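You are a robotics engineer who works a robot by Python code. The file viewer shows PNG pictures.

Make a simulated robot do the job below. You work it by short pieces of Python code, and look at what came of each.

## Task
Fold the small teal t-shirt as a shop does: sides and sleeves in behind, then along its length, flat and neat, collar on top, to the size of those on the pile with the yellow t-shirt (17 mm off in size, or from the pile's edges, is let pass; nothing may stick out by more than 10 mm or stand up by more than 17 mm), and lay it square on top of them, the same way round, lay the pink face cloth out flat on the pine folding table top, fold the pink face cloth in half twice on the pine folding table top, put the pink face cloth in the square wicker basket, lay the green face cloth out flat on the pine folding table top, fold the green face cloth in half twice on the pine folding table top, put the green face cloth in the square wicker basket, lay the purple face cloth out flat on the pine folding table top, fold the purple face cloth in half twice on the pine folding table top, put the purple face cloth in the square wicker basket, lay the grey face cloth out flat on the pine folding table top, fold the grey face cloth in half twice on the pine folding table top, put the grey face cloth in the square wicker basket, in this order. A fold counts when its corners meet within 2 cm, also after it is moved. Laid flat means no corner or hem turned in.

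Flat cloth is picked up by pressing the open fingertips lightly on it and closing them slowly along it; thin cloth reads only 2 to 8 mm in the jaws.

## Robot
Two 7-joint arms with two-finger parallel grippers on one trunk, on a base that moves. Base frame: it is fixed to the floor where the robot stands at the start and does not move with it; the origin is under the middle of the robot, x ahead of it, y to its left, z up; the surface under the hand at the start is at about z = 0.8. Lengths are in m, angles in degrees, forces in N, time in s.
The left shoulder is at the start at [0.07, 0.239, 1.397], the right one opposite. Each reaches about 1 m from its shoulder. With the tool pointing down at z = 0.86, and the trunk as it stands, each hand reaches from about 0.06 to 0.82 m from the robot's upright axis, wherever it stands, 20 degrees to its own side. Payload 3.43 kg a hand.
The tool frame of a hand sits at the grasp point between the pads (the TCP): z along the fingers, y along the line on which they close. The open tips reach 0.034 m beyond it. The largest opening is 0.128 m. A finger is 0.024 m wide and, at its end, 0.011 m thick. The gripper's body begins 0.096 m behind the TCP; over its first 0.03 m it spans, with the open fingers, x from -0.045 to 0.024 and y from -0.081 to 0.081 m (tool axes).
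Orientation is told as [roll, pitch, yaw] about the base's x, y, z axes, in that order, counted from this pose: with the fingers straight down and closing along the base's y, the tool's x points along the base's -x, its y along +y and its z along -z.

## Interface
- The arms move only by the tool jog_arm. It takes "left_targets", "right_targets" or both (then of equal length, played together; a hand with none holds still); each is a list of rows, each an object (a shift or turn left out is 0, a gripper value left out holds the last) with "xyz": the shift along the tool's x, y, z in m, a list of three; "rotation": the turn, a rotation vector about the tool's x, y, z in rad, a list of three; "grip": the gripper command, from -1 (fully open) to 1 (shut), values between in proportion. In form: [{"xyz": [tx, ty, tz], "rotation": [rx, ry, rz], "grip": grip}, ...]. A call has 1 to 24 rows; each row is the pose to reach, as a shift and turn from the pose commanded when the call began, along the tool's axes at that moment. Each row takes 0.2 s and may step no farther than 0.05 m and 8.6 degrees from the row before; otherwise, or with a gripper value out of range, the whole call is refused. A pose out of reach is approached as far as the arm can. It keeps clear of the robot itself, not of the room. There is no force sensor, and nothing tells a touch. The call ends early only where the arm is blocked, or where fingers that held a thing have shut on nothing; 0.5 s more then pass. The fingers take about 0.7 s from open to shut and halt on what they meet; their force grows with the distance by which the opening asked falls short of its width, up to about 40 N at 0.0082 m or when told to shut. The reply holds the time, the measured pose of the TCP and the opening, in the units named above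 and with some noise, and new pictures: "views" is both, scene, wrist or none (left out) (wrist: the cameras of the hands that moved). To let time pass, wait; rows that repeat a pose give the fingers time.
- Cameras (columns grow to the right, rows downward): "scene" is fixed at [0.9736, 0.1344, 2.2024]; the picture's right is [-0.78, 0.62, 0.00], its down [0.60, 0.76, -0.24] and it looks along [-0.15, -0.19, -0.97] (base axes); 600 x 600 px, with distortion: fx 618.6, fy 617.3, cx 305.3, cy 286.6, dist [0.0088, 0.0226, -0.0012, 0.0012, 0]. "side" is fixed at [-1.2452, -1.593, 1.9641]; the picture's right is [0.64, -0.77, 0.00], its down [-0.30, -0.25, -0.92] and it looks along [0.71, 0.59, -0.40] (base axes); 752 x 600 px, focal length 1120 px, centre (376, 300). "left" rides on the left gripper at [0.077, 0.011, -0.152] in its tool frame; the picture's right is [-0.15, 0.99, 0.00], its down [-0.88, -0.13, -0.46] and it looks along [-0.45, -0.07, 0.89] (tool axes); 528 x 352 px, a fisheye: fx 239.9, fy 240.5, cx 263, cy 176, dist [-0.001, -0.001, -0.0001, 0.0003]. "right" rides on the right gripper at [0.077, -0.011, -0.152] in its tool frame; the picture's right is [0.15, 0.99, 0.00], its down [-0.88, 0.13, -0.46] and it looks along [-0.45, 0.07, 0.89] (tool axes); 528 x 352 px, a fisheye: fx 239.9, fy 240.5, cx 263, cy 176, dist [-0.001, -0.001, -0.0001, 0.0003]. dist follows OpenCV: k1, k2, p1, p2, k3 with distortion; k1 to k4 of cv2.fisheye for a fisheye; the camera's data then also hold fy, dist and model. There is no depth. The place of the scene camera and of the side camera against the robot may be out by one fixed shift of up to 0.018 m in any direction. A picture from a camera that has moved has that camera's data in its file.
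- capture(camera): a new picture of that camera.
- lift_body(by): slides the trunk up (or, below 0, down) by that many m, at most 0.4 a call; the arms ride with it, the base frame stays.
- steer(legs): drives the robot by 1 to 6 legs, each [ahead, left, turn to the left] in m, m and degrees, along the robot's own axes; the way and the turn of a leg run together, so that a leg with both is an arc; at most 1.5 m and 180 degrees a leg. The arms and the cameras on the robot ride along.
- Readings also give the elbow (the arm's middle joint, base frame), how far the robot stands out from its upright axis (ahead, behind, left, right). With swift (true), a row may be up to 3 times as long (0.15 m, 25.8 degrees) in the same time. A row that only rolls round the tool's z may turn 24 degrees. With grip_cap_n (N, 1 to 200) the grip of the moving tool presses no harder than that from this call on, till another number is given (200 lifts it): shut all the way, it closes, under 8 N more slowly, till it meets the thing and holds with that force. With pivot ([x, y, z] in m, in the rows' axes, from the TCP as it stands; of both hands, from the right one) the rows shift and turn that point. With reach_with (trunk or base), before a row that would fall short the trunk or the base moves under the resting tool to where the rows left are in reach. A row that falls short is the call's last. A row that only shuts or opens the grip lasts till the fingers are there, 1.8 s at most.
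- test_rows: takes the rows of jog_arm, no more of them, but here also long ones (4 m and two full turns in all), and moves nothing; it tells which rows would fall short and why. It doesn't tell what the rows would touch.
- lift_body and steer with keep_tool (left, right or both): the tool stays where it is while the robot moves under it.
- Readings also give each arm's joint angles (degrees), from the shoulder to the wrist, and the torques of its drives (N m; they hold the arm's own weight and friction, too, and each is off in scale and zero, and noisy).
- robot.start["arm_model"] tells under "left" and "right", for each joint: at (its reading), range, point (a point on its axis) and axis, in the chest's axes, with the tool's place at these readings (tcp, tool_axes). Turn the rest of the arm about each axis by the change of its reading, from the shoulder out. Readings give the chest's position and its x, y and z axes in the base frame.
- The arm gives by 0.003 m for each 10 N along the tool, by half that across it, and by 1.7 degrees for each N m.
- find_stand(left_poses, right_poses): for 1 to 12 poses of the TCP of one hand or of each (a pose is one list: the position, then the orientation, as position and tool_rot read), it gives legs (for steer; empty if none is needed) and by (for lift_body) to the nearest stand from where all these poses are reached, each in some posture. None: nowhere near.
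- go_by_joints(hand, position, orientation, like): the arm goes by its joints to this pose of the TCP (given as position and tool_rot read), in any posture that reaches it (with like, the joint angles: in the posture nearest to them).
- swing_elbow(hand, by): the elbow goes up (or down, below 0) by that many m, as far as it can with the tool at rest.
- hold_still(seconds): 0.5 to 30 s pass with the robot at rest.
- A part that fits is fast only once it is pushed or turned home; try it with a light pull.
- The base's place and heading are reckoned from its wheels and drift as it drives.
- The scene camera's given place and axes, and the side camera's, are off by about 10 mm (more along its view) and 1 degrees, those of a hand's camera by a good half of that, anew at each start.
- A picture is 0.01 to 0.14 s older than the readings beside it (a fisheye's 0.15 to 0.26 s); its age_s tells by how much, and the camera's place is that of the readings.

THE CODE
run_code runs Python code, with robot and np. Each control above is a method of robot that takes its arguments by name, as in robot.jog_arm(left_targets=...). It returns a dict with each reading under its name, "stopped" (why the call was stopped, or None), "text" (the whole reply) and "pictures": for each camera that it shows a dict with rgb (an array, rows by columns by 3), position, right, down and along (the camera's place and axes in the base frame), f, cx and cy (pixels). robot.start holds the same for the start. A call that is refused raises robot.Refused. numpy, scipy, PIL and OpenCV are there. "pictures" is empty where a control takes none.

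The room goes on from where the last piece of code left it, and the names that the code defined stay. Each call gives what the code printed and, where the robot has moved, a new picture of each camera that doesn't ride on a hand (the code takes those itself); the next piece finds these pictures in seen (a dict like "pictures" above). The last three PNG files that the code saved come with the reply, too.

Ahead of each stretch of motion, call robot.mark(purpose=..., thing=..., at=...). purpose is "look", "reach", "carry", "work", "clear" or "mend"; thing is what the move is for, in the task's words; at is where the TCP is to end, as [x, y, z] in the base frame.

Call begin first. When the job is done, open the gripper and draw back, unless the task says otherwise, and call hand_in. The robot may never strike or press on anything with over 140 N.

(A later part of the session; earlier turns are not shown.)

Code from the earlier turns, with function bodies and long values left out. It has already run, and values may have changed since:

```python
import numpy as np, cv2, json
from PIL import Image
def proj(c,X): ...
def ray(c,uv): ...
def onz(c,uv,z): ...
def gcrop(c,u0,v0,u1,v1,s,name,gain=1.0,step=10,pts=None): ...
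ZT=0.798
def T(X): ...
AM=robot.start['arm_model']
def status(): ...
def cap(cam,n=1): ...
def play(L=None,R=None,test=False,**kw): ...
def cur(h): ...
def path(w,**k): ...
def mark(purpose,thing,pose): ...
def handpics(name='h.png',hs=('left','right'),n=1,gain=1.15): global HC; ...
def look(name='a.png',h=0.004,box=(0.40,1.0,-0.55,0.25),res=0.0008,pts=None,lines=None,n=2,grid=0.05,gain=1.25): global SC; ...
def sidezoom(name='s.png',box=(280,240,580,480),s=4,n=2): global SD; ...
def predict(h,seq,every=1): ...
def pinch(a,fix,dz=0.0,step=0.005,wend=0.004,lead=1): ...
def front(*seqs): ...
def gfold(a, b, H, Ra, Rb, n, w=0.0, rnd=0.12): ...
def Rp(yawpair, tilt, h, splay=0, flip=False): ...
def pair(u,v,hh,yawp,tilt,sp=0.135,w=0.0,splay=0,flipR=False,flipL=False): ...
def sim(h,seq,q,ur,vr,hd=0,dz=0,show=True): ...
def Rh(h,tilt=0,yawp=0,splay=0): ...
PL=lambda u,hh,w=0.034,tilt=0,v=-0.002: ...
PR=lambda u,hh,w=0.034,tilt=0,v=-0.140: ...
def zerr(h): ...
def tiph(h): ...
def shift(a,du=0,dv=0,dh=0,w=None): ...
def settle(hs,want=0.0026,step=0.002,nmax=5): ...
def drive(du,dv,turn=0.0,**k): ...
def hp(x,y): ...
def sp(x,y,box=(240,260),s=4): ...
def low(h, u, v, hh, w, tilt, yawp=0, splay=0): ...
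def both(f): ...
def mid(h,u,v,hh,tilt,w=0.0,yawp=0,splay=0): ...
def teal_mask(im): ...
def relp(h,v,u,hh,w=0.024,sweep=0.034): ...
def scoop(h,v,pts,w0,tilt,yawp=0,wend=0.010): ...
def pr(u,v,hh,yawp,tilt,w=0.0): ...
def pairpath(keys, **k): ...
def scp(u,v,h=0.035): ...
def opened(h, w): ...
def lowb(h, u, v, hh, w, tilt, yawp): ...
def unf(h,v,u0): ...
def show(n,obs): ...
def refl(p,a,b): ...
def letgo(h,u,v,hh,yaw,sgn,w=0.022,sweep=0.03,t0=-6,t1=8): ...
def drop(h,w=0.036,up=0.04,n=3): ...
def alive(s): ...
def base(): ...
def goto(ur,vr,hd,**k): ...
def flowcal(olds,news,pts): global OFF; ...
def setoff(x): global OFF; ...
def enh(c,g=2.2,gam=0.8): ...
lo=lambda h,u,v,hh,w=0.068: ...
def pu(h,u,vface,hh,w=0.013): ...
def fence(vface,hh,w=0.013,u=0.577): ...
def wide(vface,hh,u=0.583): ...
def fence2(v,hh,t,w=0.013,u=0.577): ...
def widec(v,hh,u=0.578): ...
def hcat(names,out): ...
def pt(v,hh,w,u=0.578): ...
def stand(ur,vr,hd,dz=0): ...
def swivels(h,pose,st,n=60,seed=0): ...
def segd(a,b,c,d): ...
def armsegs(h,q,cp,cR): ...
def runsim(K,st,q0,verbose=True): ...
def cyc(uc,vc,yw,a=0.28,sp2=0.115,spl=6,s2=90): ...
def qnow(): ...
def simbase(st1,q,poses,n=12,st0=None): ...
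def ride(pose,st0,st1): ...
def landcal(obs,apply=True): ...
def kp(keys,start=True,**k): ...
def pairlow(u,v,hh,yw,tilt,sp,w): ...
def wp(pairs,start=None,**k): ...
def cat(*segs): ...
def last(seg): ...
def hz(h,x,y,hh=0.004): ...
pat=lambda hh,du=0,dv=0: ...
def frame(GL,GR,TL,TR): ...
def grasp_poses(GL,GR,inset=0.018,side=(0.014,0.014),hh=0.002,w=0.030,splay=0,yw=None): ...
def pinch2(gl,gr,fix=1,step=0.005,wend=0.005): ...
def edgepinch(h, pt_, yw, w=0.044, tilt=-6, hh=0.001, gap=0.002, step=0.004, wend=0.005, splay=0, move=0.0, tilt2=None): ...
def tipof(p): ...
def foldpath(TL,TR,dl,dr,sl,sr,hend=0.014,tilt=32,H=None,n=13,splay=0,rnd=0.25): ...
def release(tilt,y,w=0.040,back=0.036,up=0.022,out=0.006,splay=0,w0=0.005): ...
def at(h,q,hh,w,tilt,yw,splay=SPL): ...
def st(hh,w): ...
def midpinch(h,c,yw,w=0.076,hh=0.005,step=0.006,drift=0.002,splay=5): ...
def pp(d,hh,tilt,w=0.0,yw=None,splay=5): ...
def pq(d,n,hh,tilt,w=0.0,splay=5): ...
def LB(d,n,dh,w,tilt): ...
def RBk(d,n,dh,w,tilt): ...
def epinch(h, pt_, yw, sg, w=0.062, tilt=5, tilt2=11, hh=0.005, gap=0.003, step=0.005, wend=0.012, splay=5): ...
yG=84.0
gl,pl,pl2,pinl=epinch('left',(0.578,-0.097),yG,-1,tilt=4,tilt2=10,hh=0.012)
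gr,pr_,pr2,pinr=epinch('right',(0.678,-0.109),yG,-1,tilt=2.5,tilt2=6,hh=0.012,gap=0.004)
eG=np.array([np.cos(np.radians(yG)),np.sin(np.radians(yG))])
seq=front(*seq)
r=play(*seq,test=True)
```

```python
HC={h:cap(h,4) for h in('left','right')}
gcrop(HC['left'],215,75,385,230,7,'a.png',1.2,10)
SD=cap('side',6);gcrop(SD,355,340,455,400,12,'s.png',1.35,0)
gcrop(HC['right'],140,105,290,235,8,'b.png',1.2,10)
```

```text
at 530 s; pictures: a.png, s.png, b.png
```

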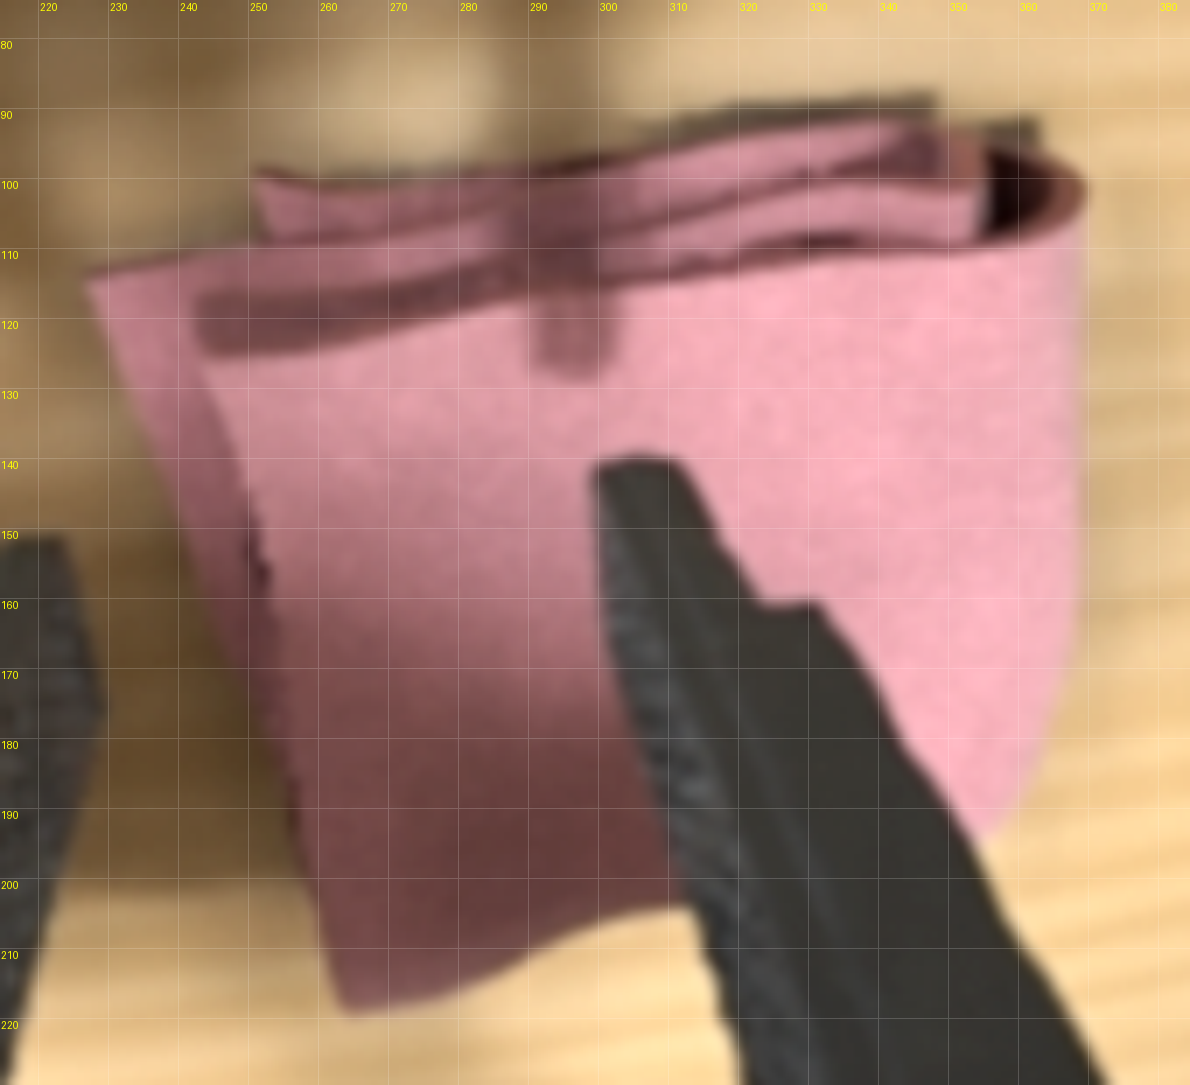

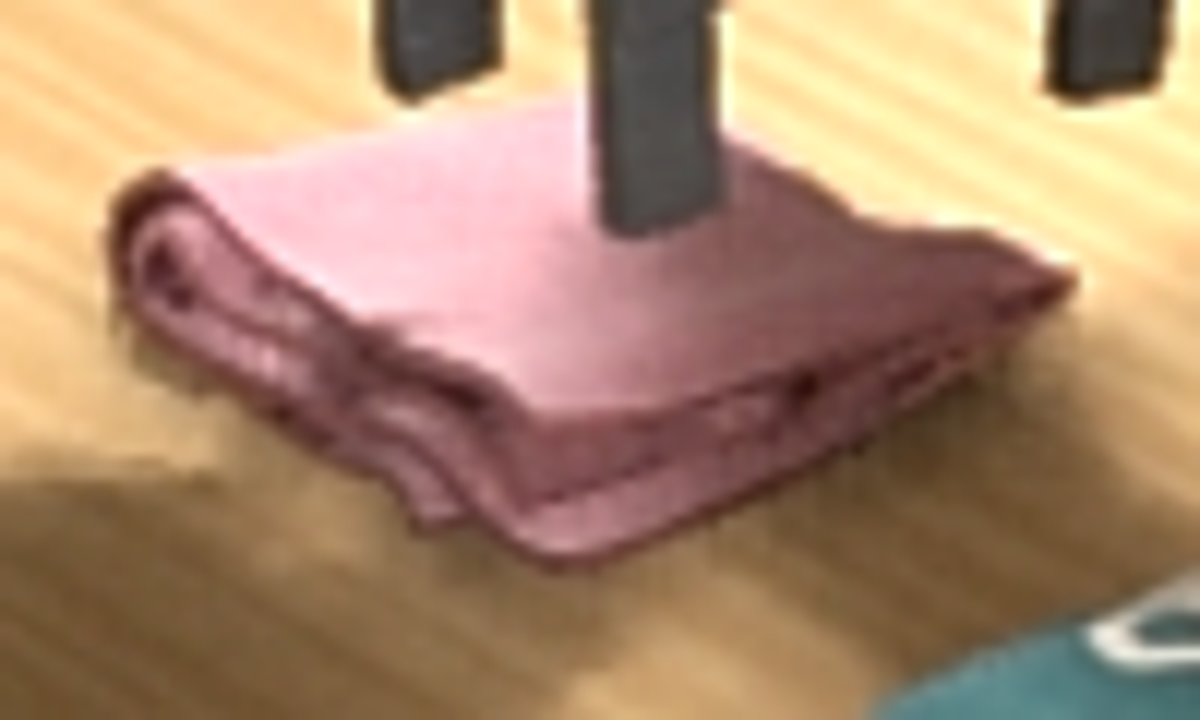

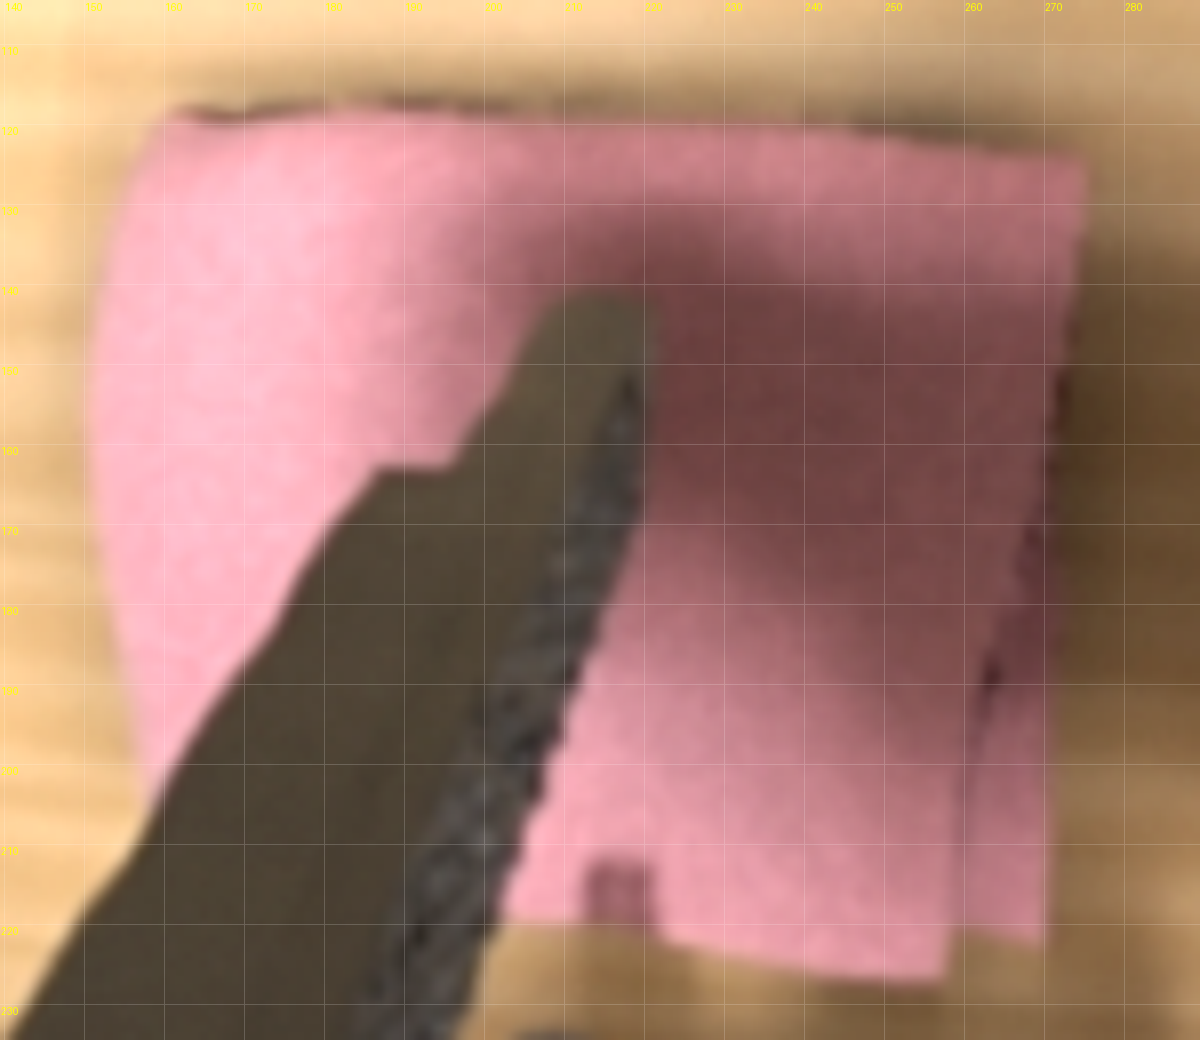

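```python
L_,R_=HC['left'],HC['right']
c4=show('c4',[(L_,(244,126)),(R_,(257.5,227.5))])
show('c4s',[(L_,(244,126)),(R_,(257.5,227.5)),(SD,(399.5,374.1))])
c2=show('c2',[(L_,(227,114)),(R_,(270,222))])
show('c2s',[(L_,(227,114)),(R_,(270,222)),(SD,(401.5,385.8))])
c3=show('c3',[(L_,(242.5,117)),(SD,(399.1,382))])
c1=show('c1',[(L_,(251,98)),(SD,(390,382.8))])
m=show('notch',[(L_,(251.5,155)),(R_,(263.5,189))])
f=show('far right',[(L_,(263.5,219)),(R_,(275,124))])
for hh in (0.012,0.016,0.02): print(hh,T(onz(L_,(242.5,117),ZT+hh)[0]).round(4))
```

```text
c4 [ 0.5632 -0.1101  0.0303] [0.0017 0.0017]
c4s [ 0.5626 -0.1104  0.0285] [0.0021 0.0019 0.0011]
c2 [ 0.5531 -0.1268  0.0087] [0.0014 0.0014]
c2s [ 0.5532 -0.1272  0.008 ] [0.0017 0.0014 0.0008]
c3 [ 0.5611 -0.1109  0.008 ] [0.0001 0.0001]
c1 [ 0.5447 -0.0975  0.0058] [0.0007 0.0007]
notch [ 0.606  -0.1153  0.0088] [0.0016 0.0016]
far right [ 0.6917 -0.1228  0.0211] [0.001 0.001]
0.012 [ 0.5597 -0.1102  0.012 ]
0.016 [ 0.5585 -0.1095  0.016 ]
0.02 [ 0.5573 -0.1089  0.02  ]
at 530 s; pictures: none, as the robot has not moved
```

```python
st,ga,sh,pin=epinch('left',(0.5745,-0.1113),84,-1,w=0.046,tilt=-2,tilt2=-2,hh=0.0155,gap=0.006,step=0.005,wend=0.005,splay=0)
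print(pin,tipof(st))
Lseq=path([cur('left'),shift(st,dh=0.025),st],step=0.018)
Rwait=at('right',(0.60,-0.30),0.13,0.05,0,-85,splay=5)
Rmid=at('right',(0.69,-0.26),0.12,0.055,0,20,splay=5)
Rm2=at('right',(0.655,-0.31),0.13,0.055,0,-35,splay=5)
Rseq=path([cur('right'),at('right',(0.70,-0.17),0.10,0.06,0,60,splay=5),Rmid,Rm2,Rwait],step=0.04,ang=8)
print(len(Lseq),len(Rseq))
predict('right',Rseq);predict('left',Lseq)
print(AM['right']['range'])
Lsw=at('left',(0.64,-0.025),0.095,0.0,0,28,splay=25)
stR,rowsR,pinR=edgepinch('right',(0.574,-0.112),-96,w=0.044,tilt=-3,hh=0.008,splay=8)
q=runsim([('now',(cur('left'),cur('right'))),('a',(st,Rmid)),('b',(st,Rm2)),('wait',(st,Rwait)),('swing',(Lsw,Rwait)),('c3',(Lsw,stR)),('up',pair(0.62,-0.07,0.16,-10,0,0.18,0,20)),('hang',pair(0.80,-0.055,0.31,0,-5,0.248,0,24))],base(),qnow())
```

```text
[ 0.57868114 -0.07151912] [ 0.57627845 -0.09437919  0.01630269]
5 23
right elbow v range -0.6 -0.4 h min 0.5 end [ 0.46 -0.6   0.5 ] q [71, 56, -101, 125, 60, -73, 70] res 0.0001
left elbow v range 0.25 0.25 h min 0.3 end [0.51 0.25 0.3 ] q [45, 9, -84, 95, 46, -90, 77] res 0.0001
[[-66.0, 170.0], [-23.0, 147.0], [-147.0, 147.0], [20.0, 144.0], [-164.0, 164.0], [-115.0, 115.0], [-172.0, 172.0]]
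now    | l el [0.53 0.24 0.32] q [48, 8, -84, 103, 45, -97, 83]  | r el [ 0.6  -0.39  0.5 ] q [77, 22, -112, 93, 81, -65, -100]  gap 0.039
a      | l el [0.51 0.25 0.3 ] q [45, 9, -84, 94, 46, -90, 77]  | r el [ 0.53 -0.54  0.53] q [79, 44, -109, 102, 80, -63, -49]  gap 0.129
b      | l el [0.51 0.25 0.3 ] q [45, 9, -84, 94, 46, -90, 77]  | r el [ 0.47 -0.59  0.53] q [77, 54, -106, 113, 71, -64, 8]  gap 0.154
wait   | l el [0.51 0.25 0.3 ] q [45, 9, -84, 94, 46, -90, 77]  | r el [ 0.46 -0.6   0.5 ] q [70, 56, -101, 124, 60, -72, 70]  gap 0.124
swing  | l el [0.53 0.41 0.39] q [57, 31, -92, 113, 46, -62, 26]  | r el [ 0.46 -0.6   0.5 ] q [70, 56, -101, 124, 60, -72, 70]  gap 0.252
c3     | l el [0.53 0.41 0.39] q [57, 31, -92, 113, 46, -62, 26]  | r el [ 0.52 -0.43  0.36] q [54, 27, -101, 111, 41, -77, 100]  gap 0.061
up     | l el [0.56 0.43 0.48] q [73, 34, -97, 110, 78, -61, -24]  | r el [ 0.53 -0.55  0.57] q [87, 45, -120, 124, 67, -45, 6]  gap 0.202
hang   | l el [0.58 0.42 0.56] q [84, 32, -87, 83, 105, -74, -41]  | r el [ 0.57 -0.5   0.63] q [96, 37, -108, 83, 120, -64, -52]  gap 0.291
at 530 s; pictures: none, as the robot has not moved
```

```python
Rwait=at('right',(0.655,-0.265),0.11,0.05,0,-88,splay=5)
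Rseq=path([cur('right'),at('right',(0.71,-0.17),0.095,0.06,0,55,splay=5),at('right',(0.71,-0.25),0.11,0.055,0,-10,splay=5),Rwait],step=0.04,ang=8.3)
print(len(Rseq));E=predict('right',Rseq)
Lseq=path([cur('left'),shift(st,dh=0.025),st],step=0.008)
if E[:,1].min()>-0.585:
    mark('mend','pink face cloth',st)
    Lq,Rq=front(Lseq,Rseq)
    r=play(Lq,Rq,grip_cap_n=200);status()
    HC={h:cap(h,3) for h in('left','right')}
    gcrop(HC['left'],200,75,370,230,7,'a.png',1.5,10)
    SD=cap('side',6);gcrop(SD,355,340,455,400,12,'s.png',1.35,0)
    Image.fromarray(HC['right']['rgb']).resize((1056,704),Image.BICUBIC).save('b.png')
```

```text
22
right elbow v range -0.56 -0.4 h min 0.49 end [ 0.5  -0.56  0.49] q [70, 47, -100, 114, 62, -72, 70] res 0.0002
left tcp [ 0.5764 -0.0939  0.0505] err [-0.  -0.7  0.2] ori [-5.9 -1.7 -0.1] w 0.047 elbow [0.51 0.25 0.3 ] q [45, 9, -84, 96, 46, -90, 78]
right tcp [ 0.6517 -0.2652  0.1433] err [-0.3 -0.1 -0.6] ori [ 2.   0.3 -4.9] w 0.051 elbow [ 0.5  -0.56  0.48] q [70, 48, -100, 115, 62, -72, 71]
t 535.3 stopped None chest z 1.3959
at 535 s; pictures: scene, side, a.png, s.png, b.png
```

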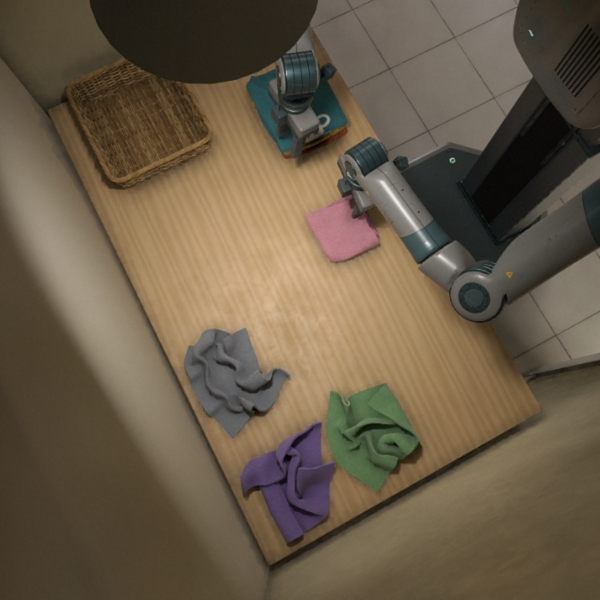

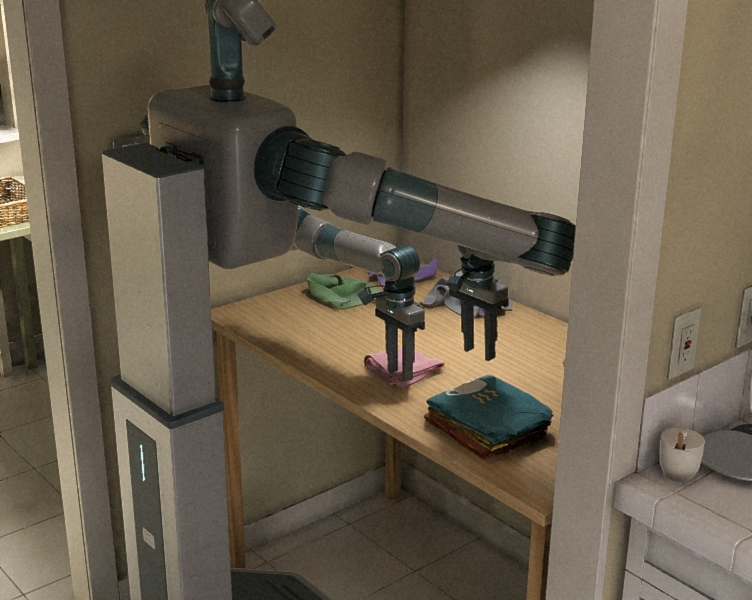

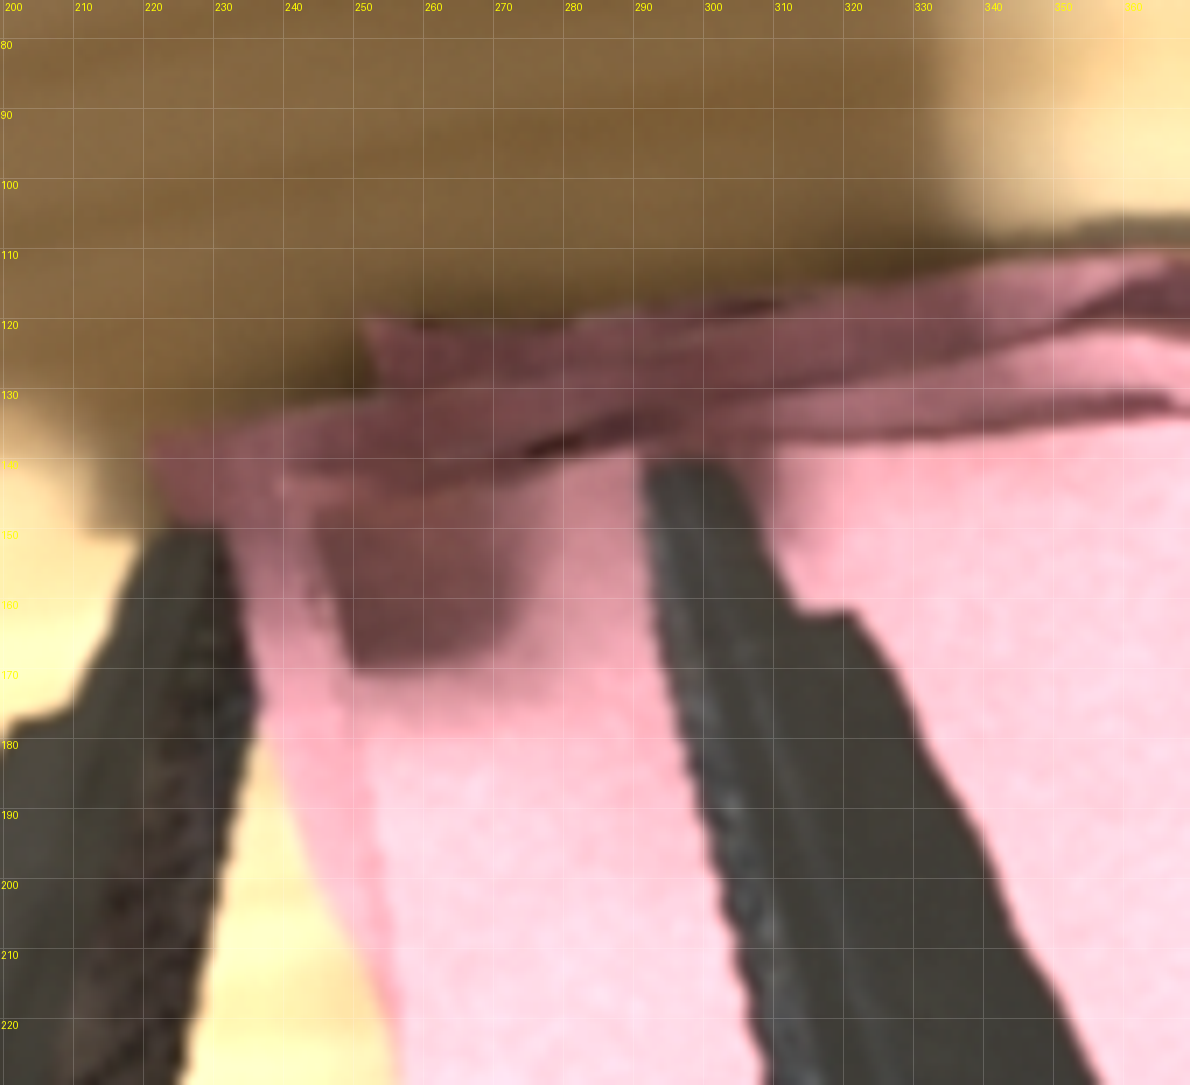

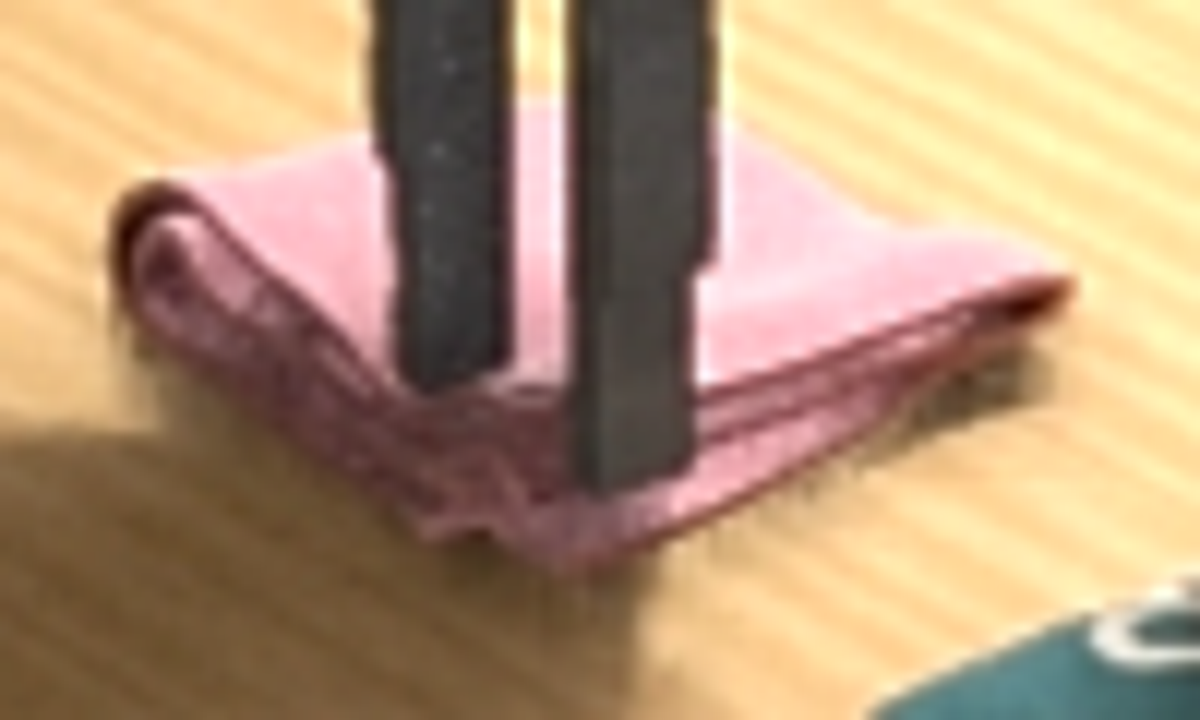

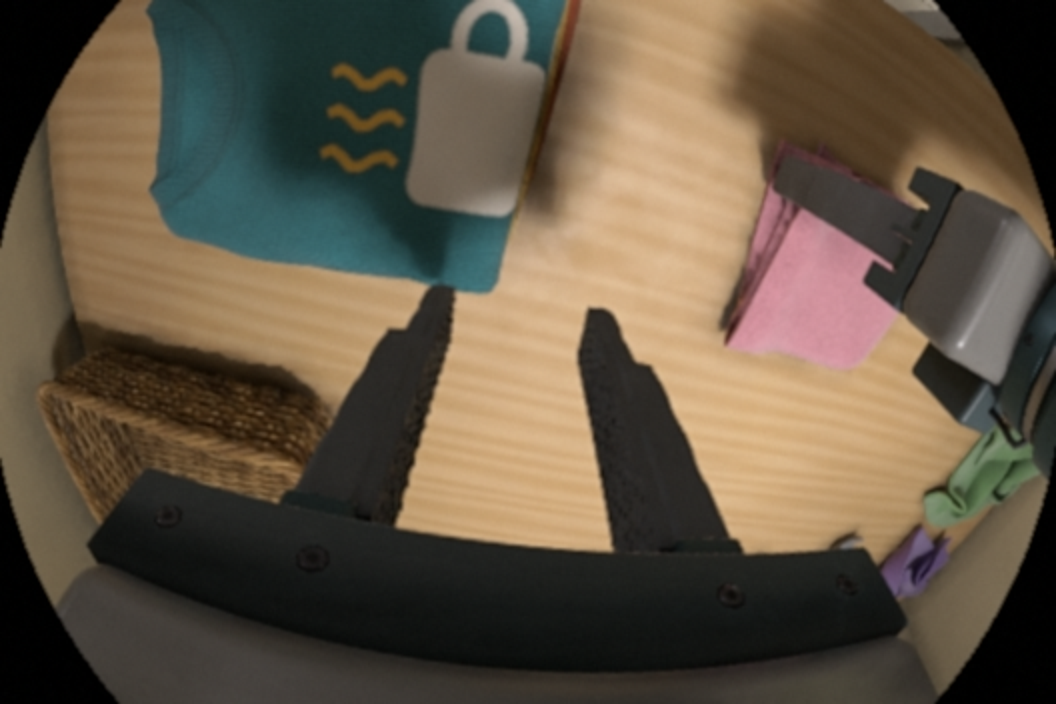

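```python
st,ga,sh,pin=epinch('left',(0.5745,-0.1113),84,-1,w=0.046,tilt=-2,tilt2=-8,hh=0.0155,gap=0.006,step=0.005,wend=0.005,splay=0)
rows=[shift(p,dh=0.0015*min(1,(i+1)/4)) for i,p in enumerate(ga+sh)]
up=[shift(rows[-1],dh=0.003),shift(rows[-1],du=0.002,dv=0.002,dh=0.012),shift(rows[-1],du=0.005,dv=0.005,dh=0.024)]
mark('mend','pink face cloth',up[-1])
r=play(rows+up,None);status()
HC={h:cap(h,3) for h in('left','right')}
gcrop(HC['left'],200,75,370,230,7,'a.png',1.5,10)
SD=cap('side',6);gcrop(SD,355,330,455,400,12,'s.png',1.35,0)
gcrop(HC['right'],340,50,480,200,7,'b.png',1.3,10)
```

```text
left tcp [ 0.5839 -0.0638  0.0734] err [ 0.   0.5 -1.6] ori [-6.3 -7.9  0.6] w 0.0078 elbow [0.51 0.3  0.3 ] q [45, 16, -81, 103, 49, -87, 76]
right tcp [ 0.652  -0.2649  0.1435] err [-0.1  0.2 -0.4] ori [ 2.1  0.3 -4.9] w 0.051 elbow [ 0.5  -0.56  0.49] q [70, 48, -100, 115, 62, -72, 71]
t 537.9 stopped None chest z 1.3958
at 538 s; pictures: scene, side, a.png, s.png, b.png
```

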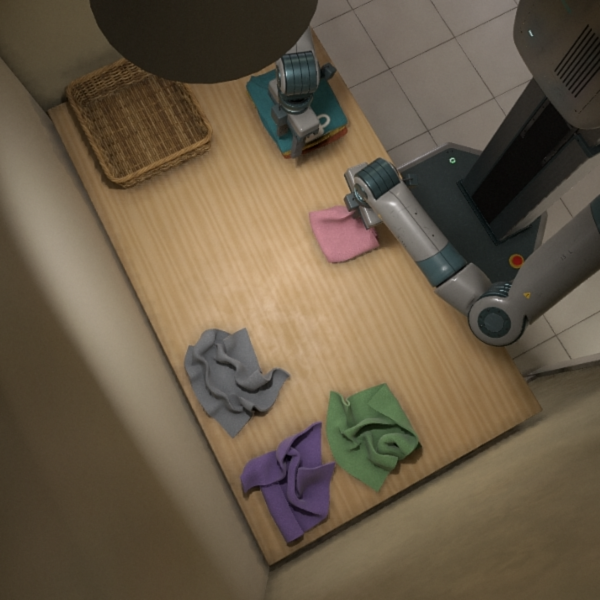

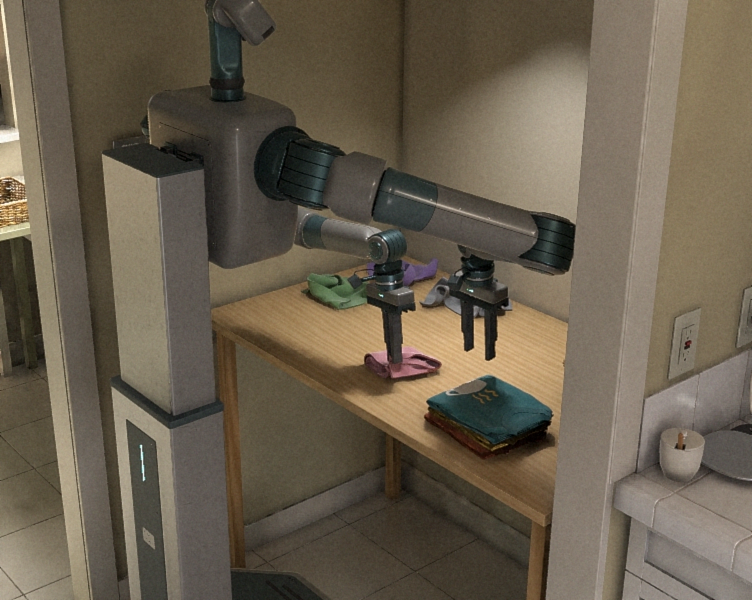

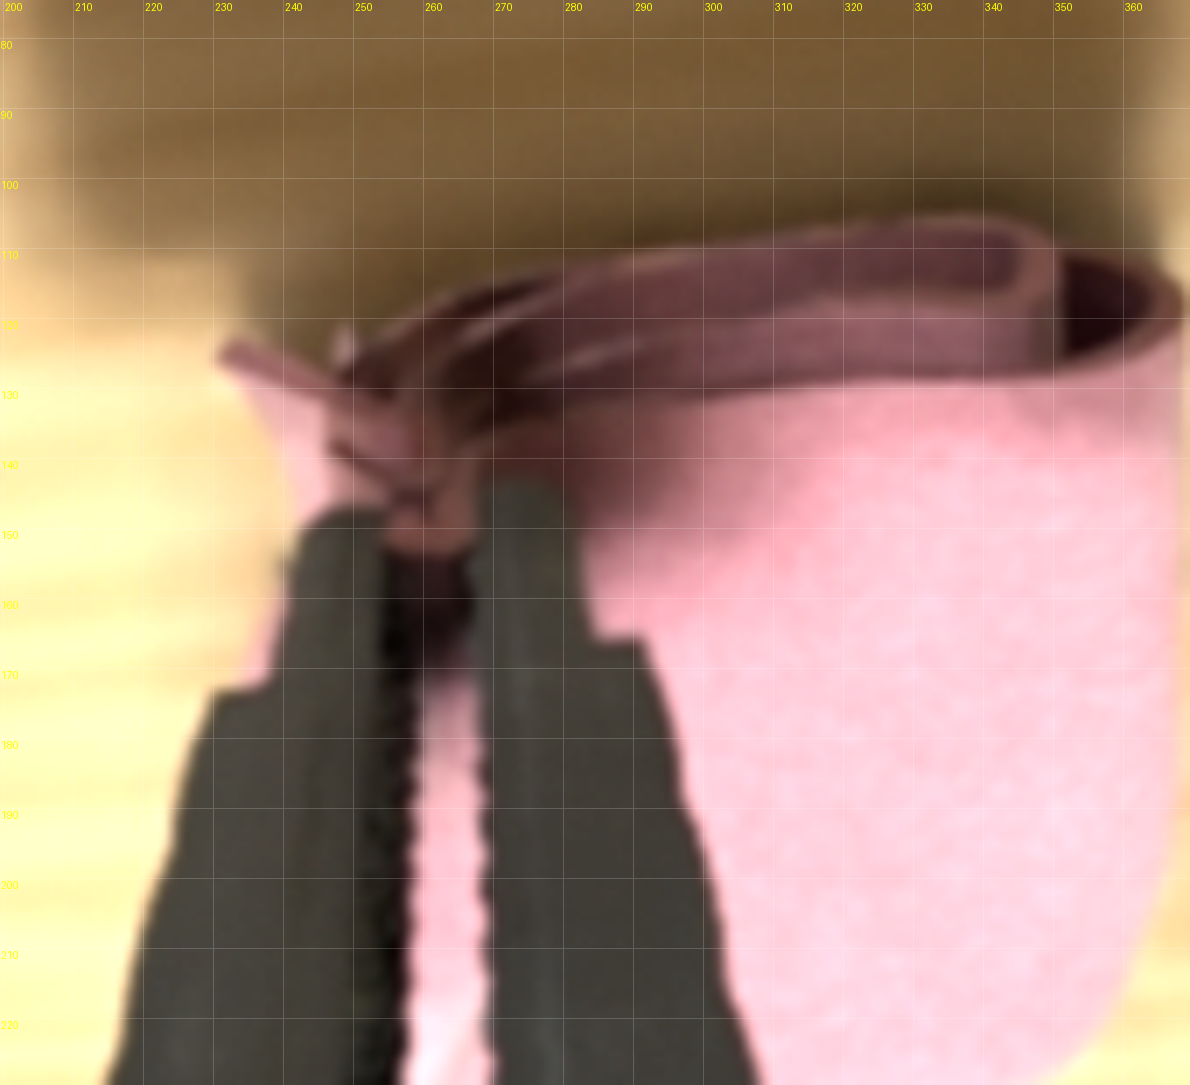

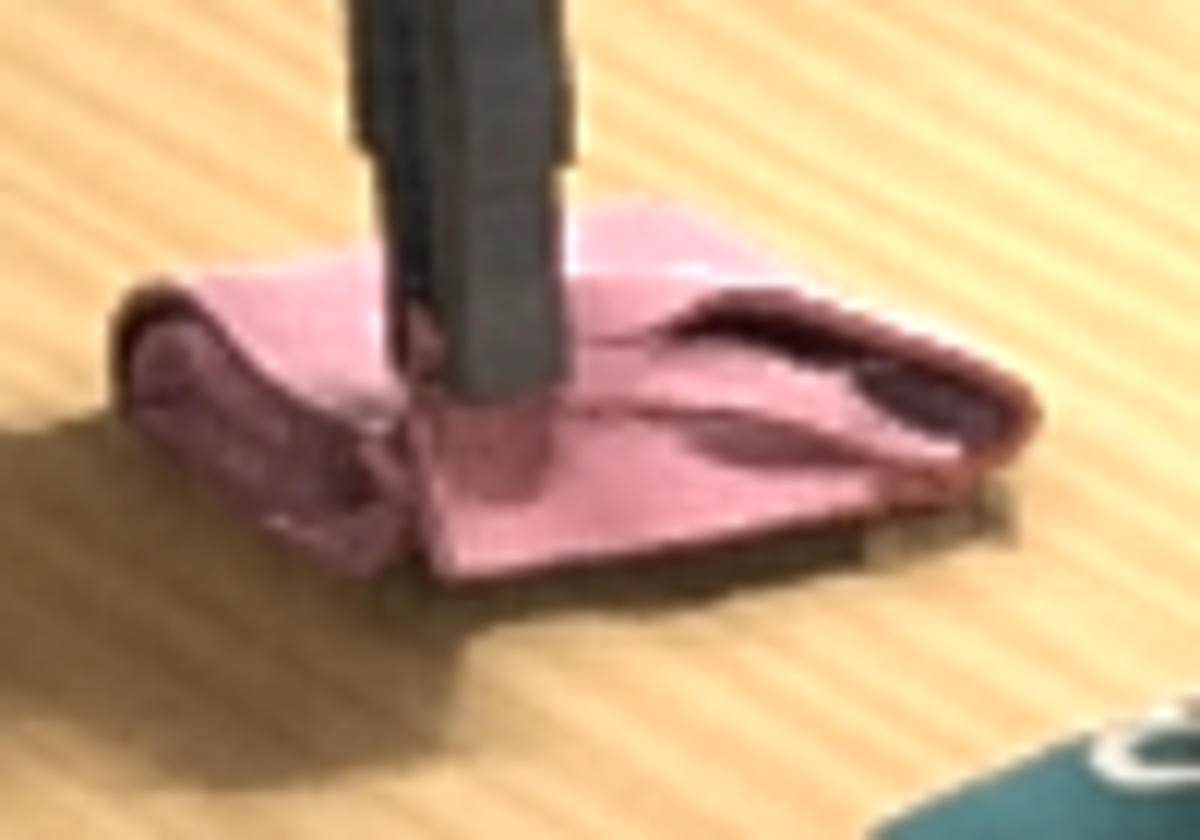

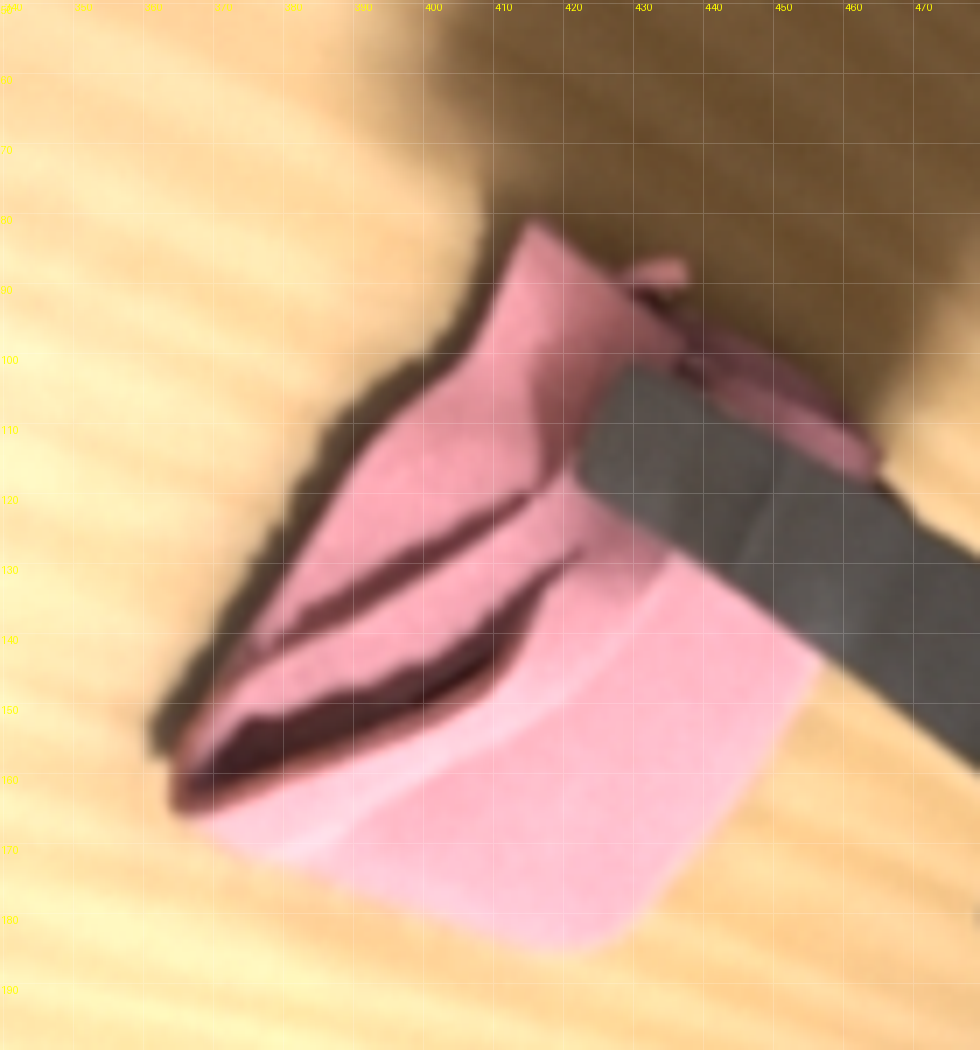

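```python
Lsw=at('left',(0.635,-0.02),0.09,0.0,0,40,splay=20)
seq=path([cur('left'),at('left',(0.595,-0.055),0.075,0.0,5,70,splay=6),Lsw],step=0.014,ang=6)
print(len(seq));predict('left',seq)
mark('mend','pink face cloth',Lsw)
r=play(seq,None);status()
HC={h:cap(h,3) for h in('left','right')}
gcrop(HC['left'],160,60,400,240,5,'a.png',1.3,10)
SD=cap('side',6);gcrop(SD,345,310,455,400,11,'s.png',1.35,0)
gcrop(HC['right'],340,50,500,210,6,'b.png',1.3,10)
```

```text
10
left elbow v range 0.28 0.38 h min 0.31 end [0.53 0.38 0.38] q [56, 28, -91, 114, 43, -72, 40] res 0.0002
left tcp [ 0.6274 -0.0106  0.1211] err [-0.1  0.5 -0.8] ori [-48.3 -15.3 -13.1] w 0.007 elbow [0.53 0.39 0.38] q [56, 28, -91, 115, 42, -72, 40]
right tcp [ 0.652  -0.2648  0.1434] err [-0.1  0.3 -0.5] ori [ 2.1  0.3 -4.9] w 0.051 elbow [ 0.5  -0.56  0.48] q [70, 48, -100, 115, 62, -72, 71]
t 540.6 stopped None chest z 1.3949
at 541 s; pictures: scene, side, a.png, s.png, b.png
```

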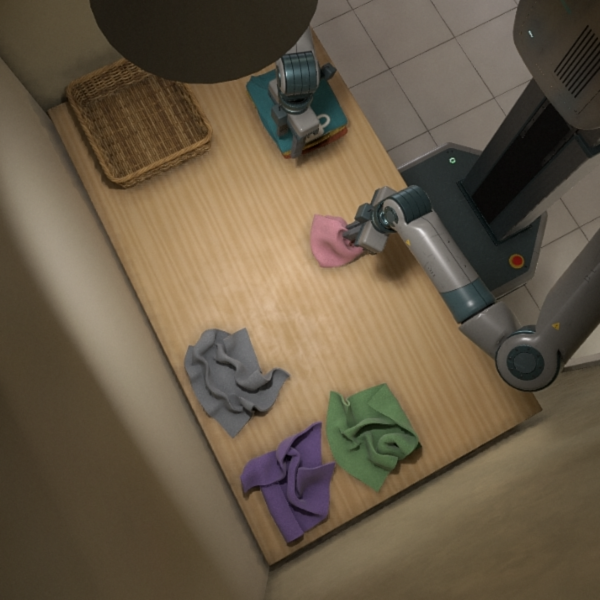

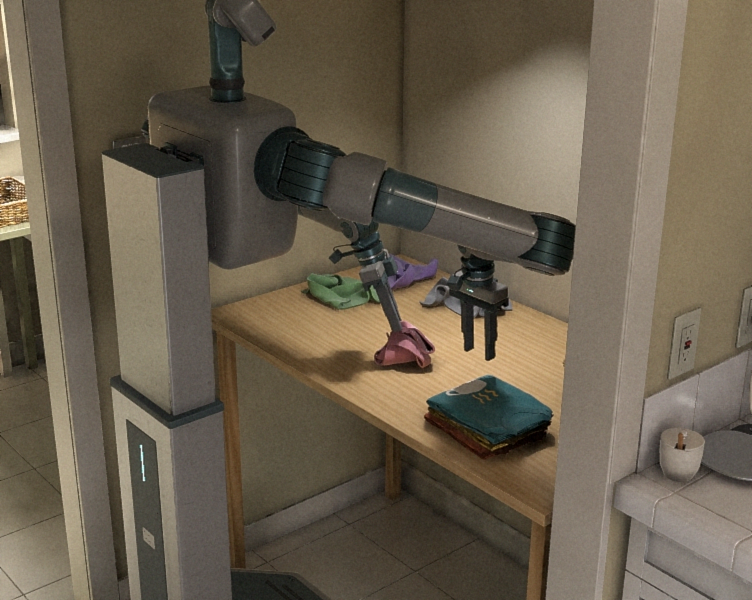

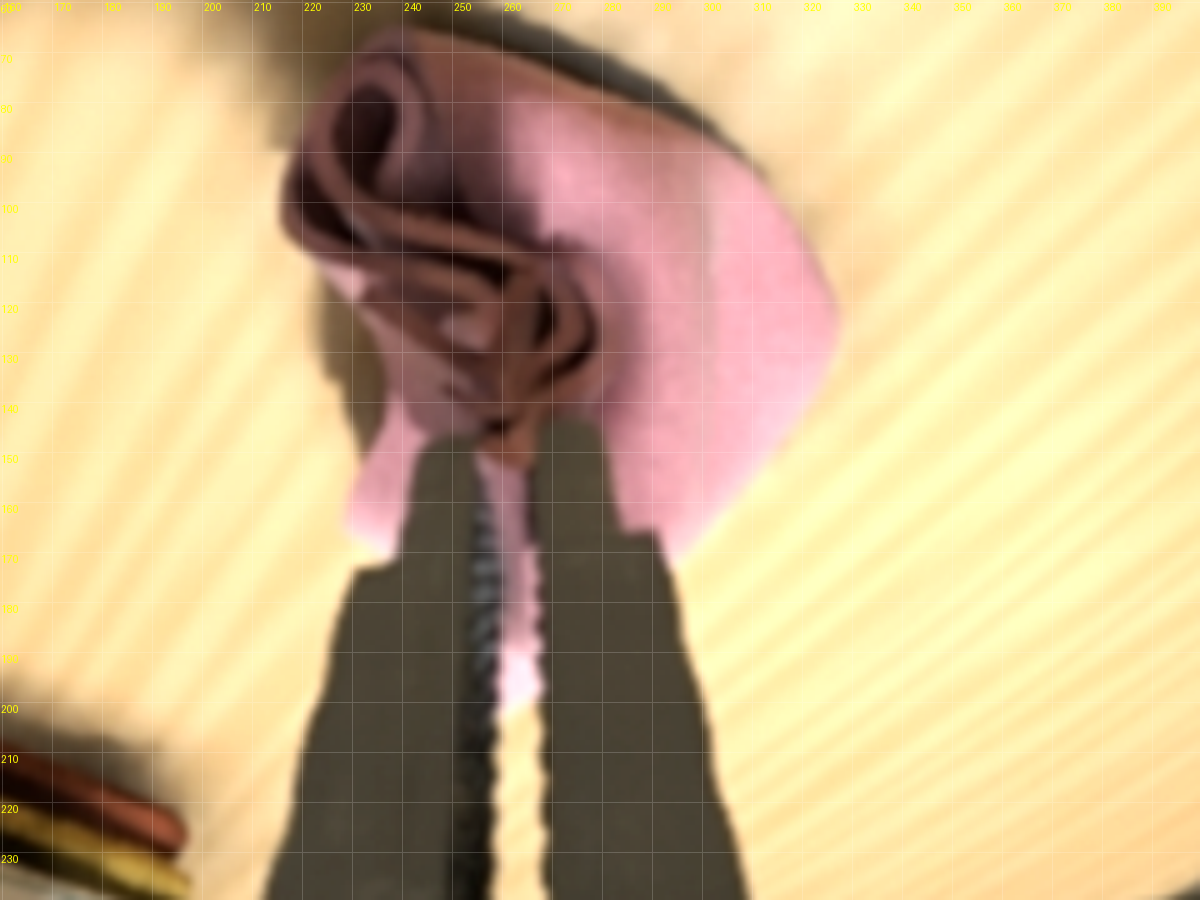

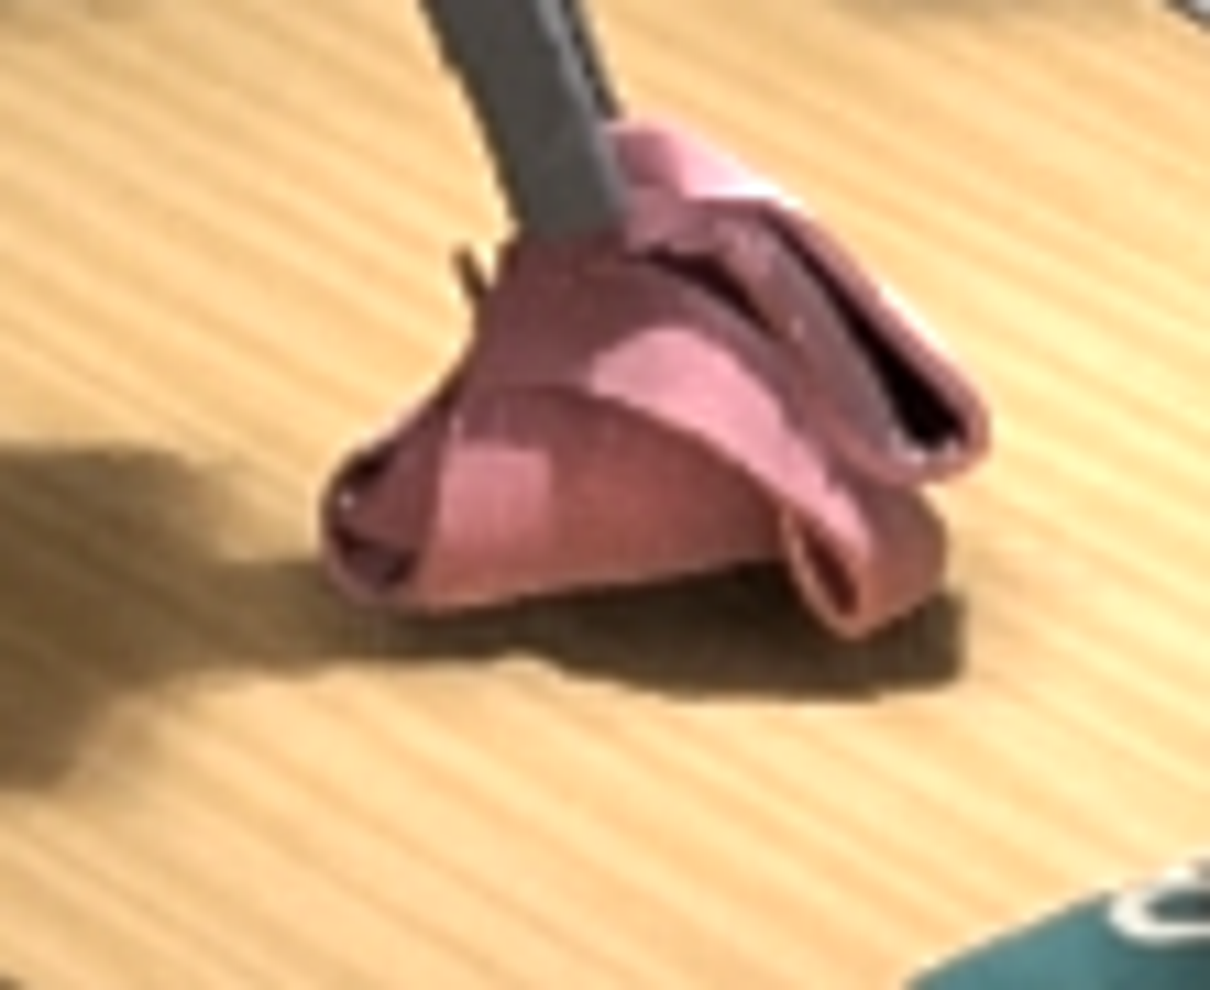

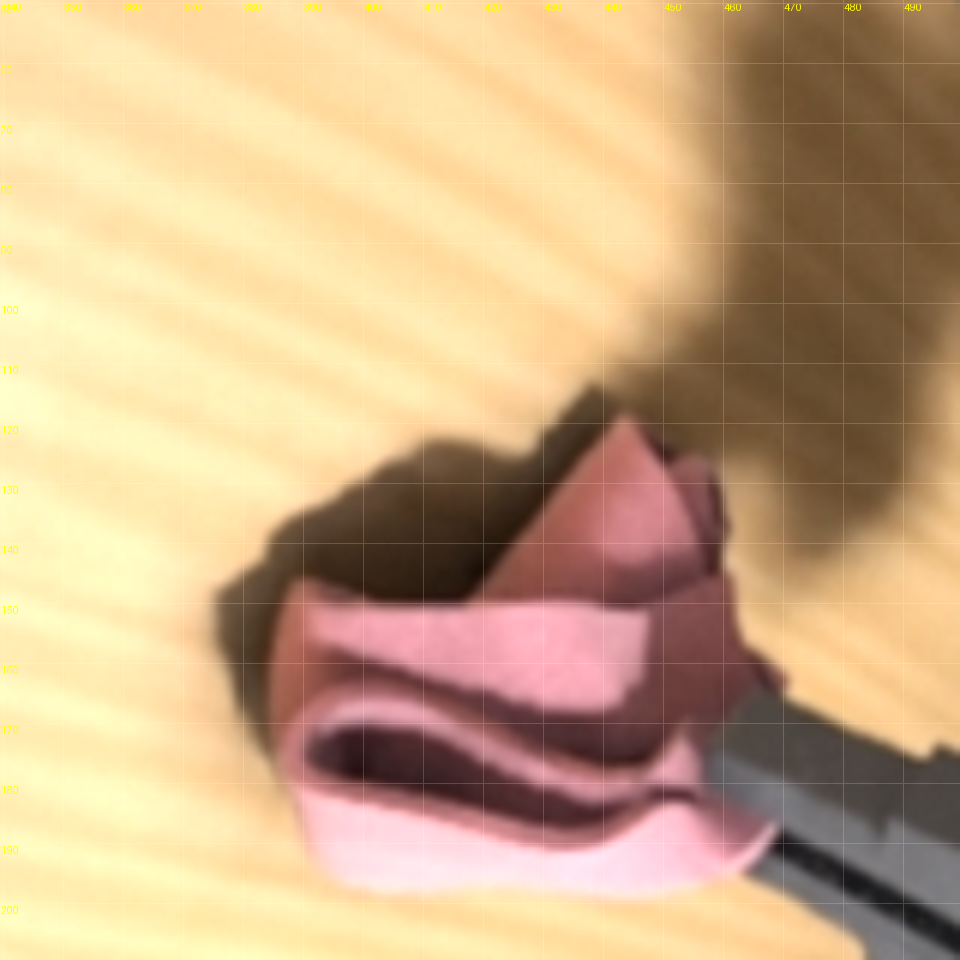

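```python
L_,R_=HC['left'],HC['right']
c2=show('c2 LR',[(L_,(231.5,118.5)),(R_,(460.5,145))])
c2=show('c2',[(L_,(231.5,118.5)),(R_,(460.5,145)),(SD,(386.3,345))])
show('c1',[(R_,(470,164)),(SD,(386.5,332.5))])
show('low loop',[(R_,(389,147)),(SD,(422,367))])
show('up loop',[(R_,(389,175)),(SD,(433,350))])
print('left tip',tipof(cur('left')))
# edge curve of layer 2: match right-camera points to the side-camera curve
sc=np.array([(460,390),(520,382),(600,392),(680,425),(740,462),(790,500)])/11+[345-0.5,310-0.5]
scd=np.array([np.interp(np.linspace(0,5,200),np.arange(6),sc[:,i]) for i in(0,1)]).T
for px in[(455,146.5),(448,149.5),(440,150),(430,150),(415,149.7),(400,149)]:
    d=ray(R_,px)[0];ts=np.linspace(0.25,0.5,500);X=R_['position']+ts[:,None]*d;uv=proj(SD,X)
    D=np.linalg.norm(uv[:,None]-scd[None],axis=2).min(1);i=D.argmin();print(px,T(X[i]).round(4),D[i].round(2),proj(L_,X[i]).round())
gcrop(L_,210,95,290,175,14,'a.png',2.2,5)
gcrop(R_,410,110,490,200,12,'b.png',1.6,5)
```

```text
c2 LR [ 0.6031 -0.0168  0.0594] [0.0005 0.0005]
c2 [ 0.6029 -0.0172  0.0568] [0.001  0.0026 0.0028]
c1 [0.6188 0.0016 0.0746] [0.0003 0.0003]
low loop [ 0.6507 -0.0898  0.009 ] [0.0005 0.0005]
up loop [ 0.6717 -0.1025  0.0514] [0.0001 0.0001]
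left tip [ 0.635 -0.02   0.09 ]
(455, 146.5) [ 0.6096 -0.0183  0.053 ] 0.03 [[238. 119.]]
(448, 149.5) [ 0.6161 -0.0323  0.0561] 0.05 [[237. 135.]]
(440, 150) [ 0.62   -0.0477  0.0577] 0.02 [[233. 148.]]
(430, 150) [ 0.6247 -0.0623  0.0557] 0.03 [[231. 158.]]
(415, 149.7) [ 0.6327 -0.0784  0.0474] 0.07 [[231. 165.]]
(400, 149) [ 0.6397 -0.095   0.0398] 4.73 [[230. 172.]]
at 541 s; pictures: a.png, b.png
```

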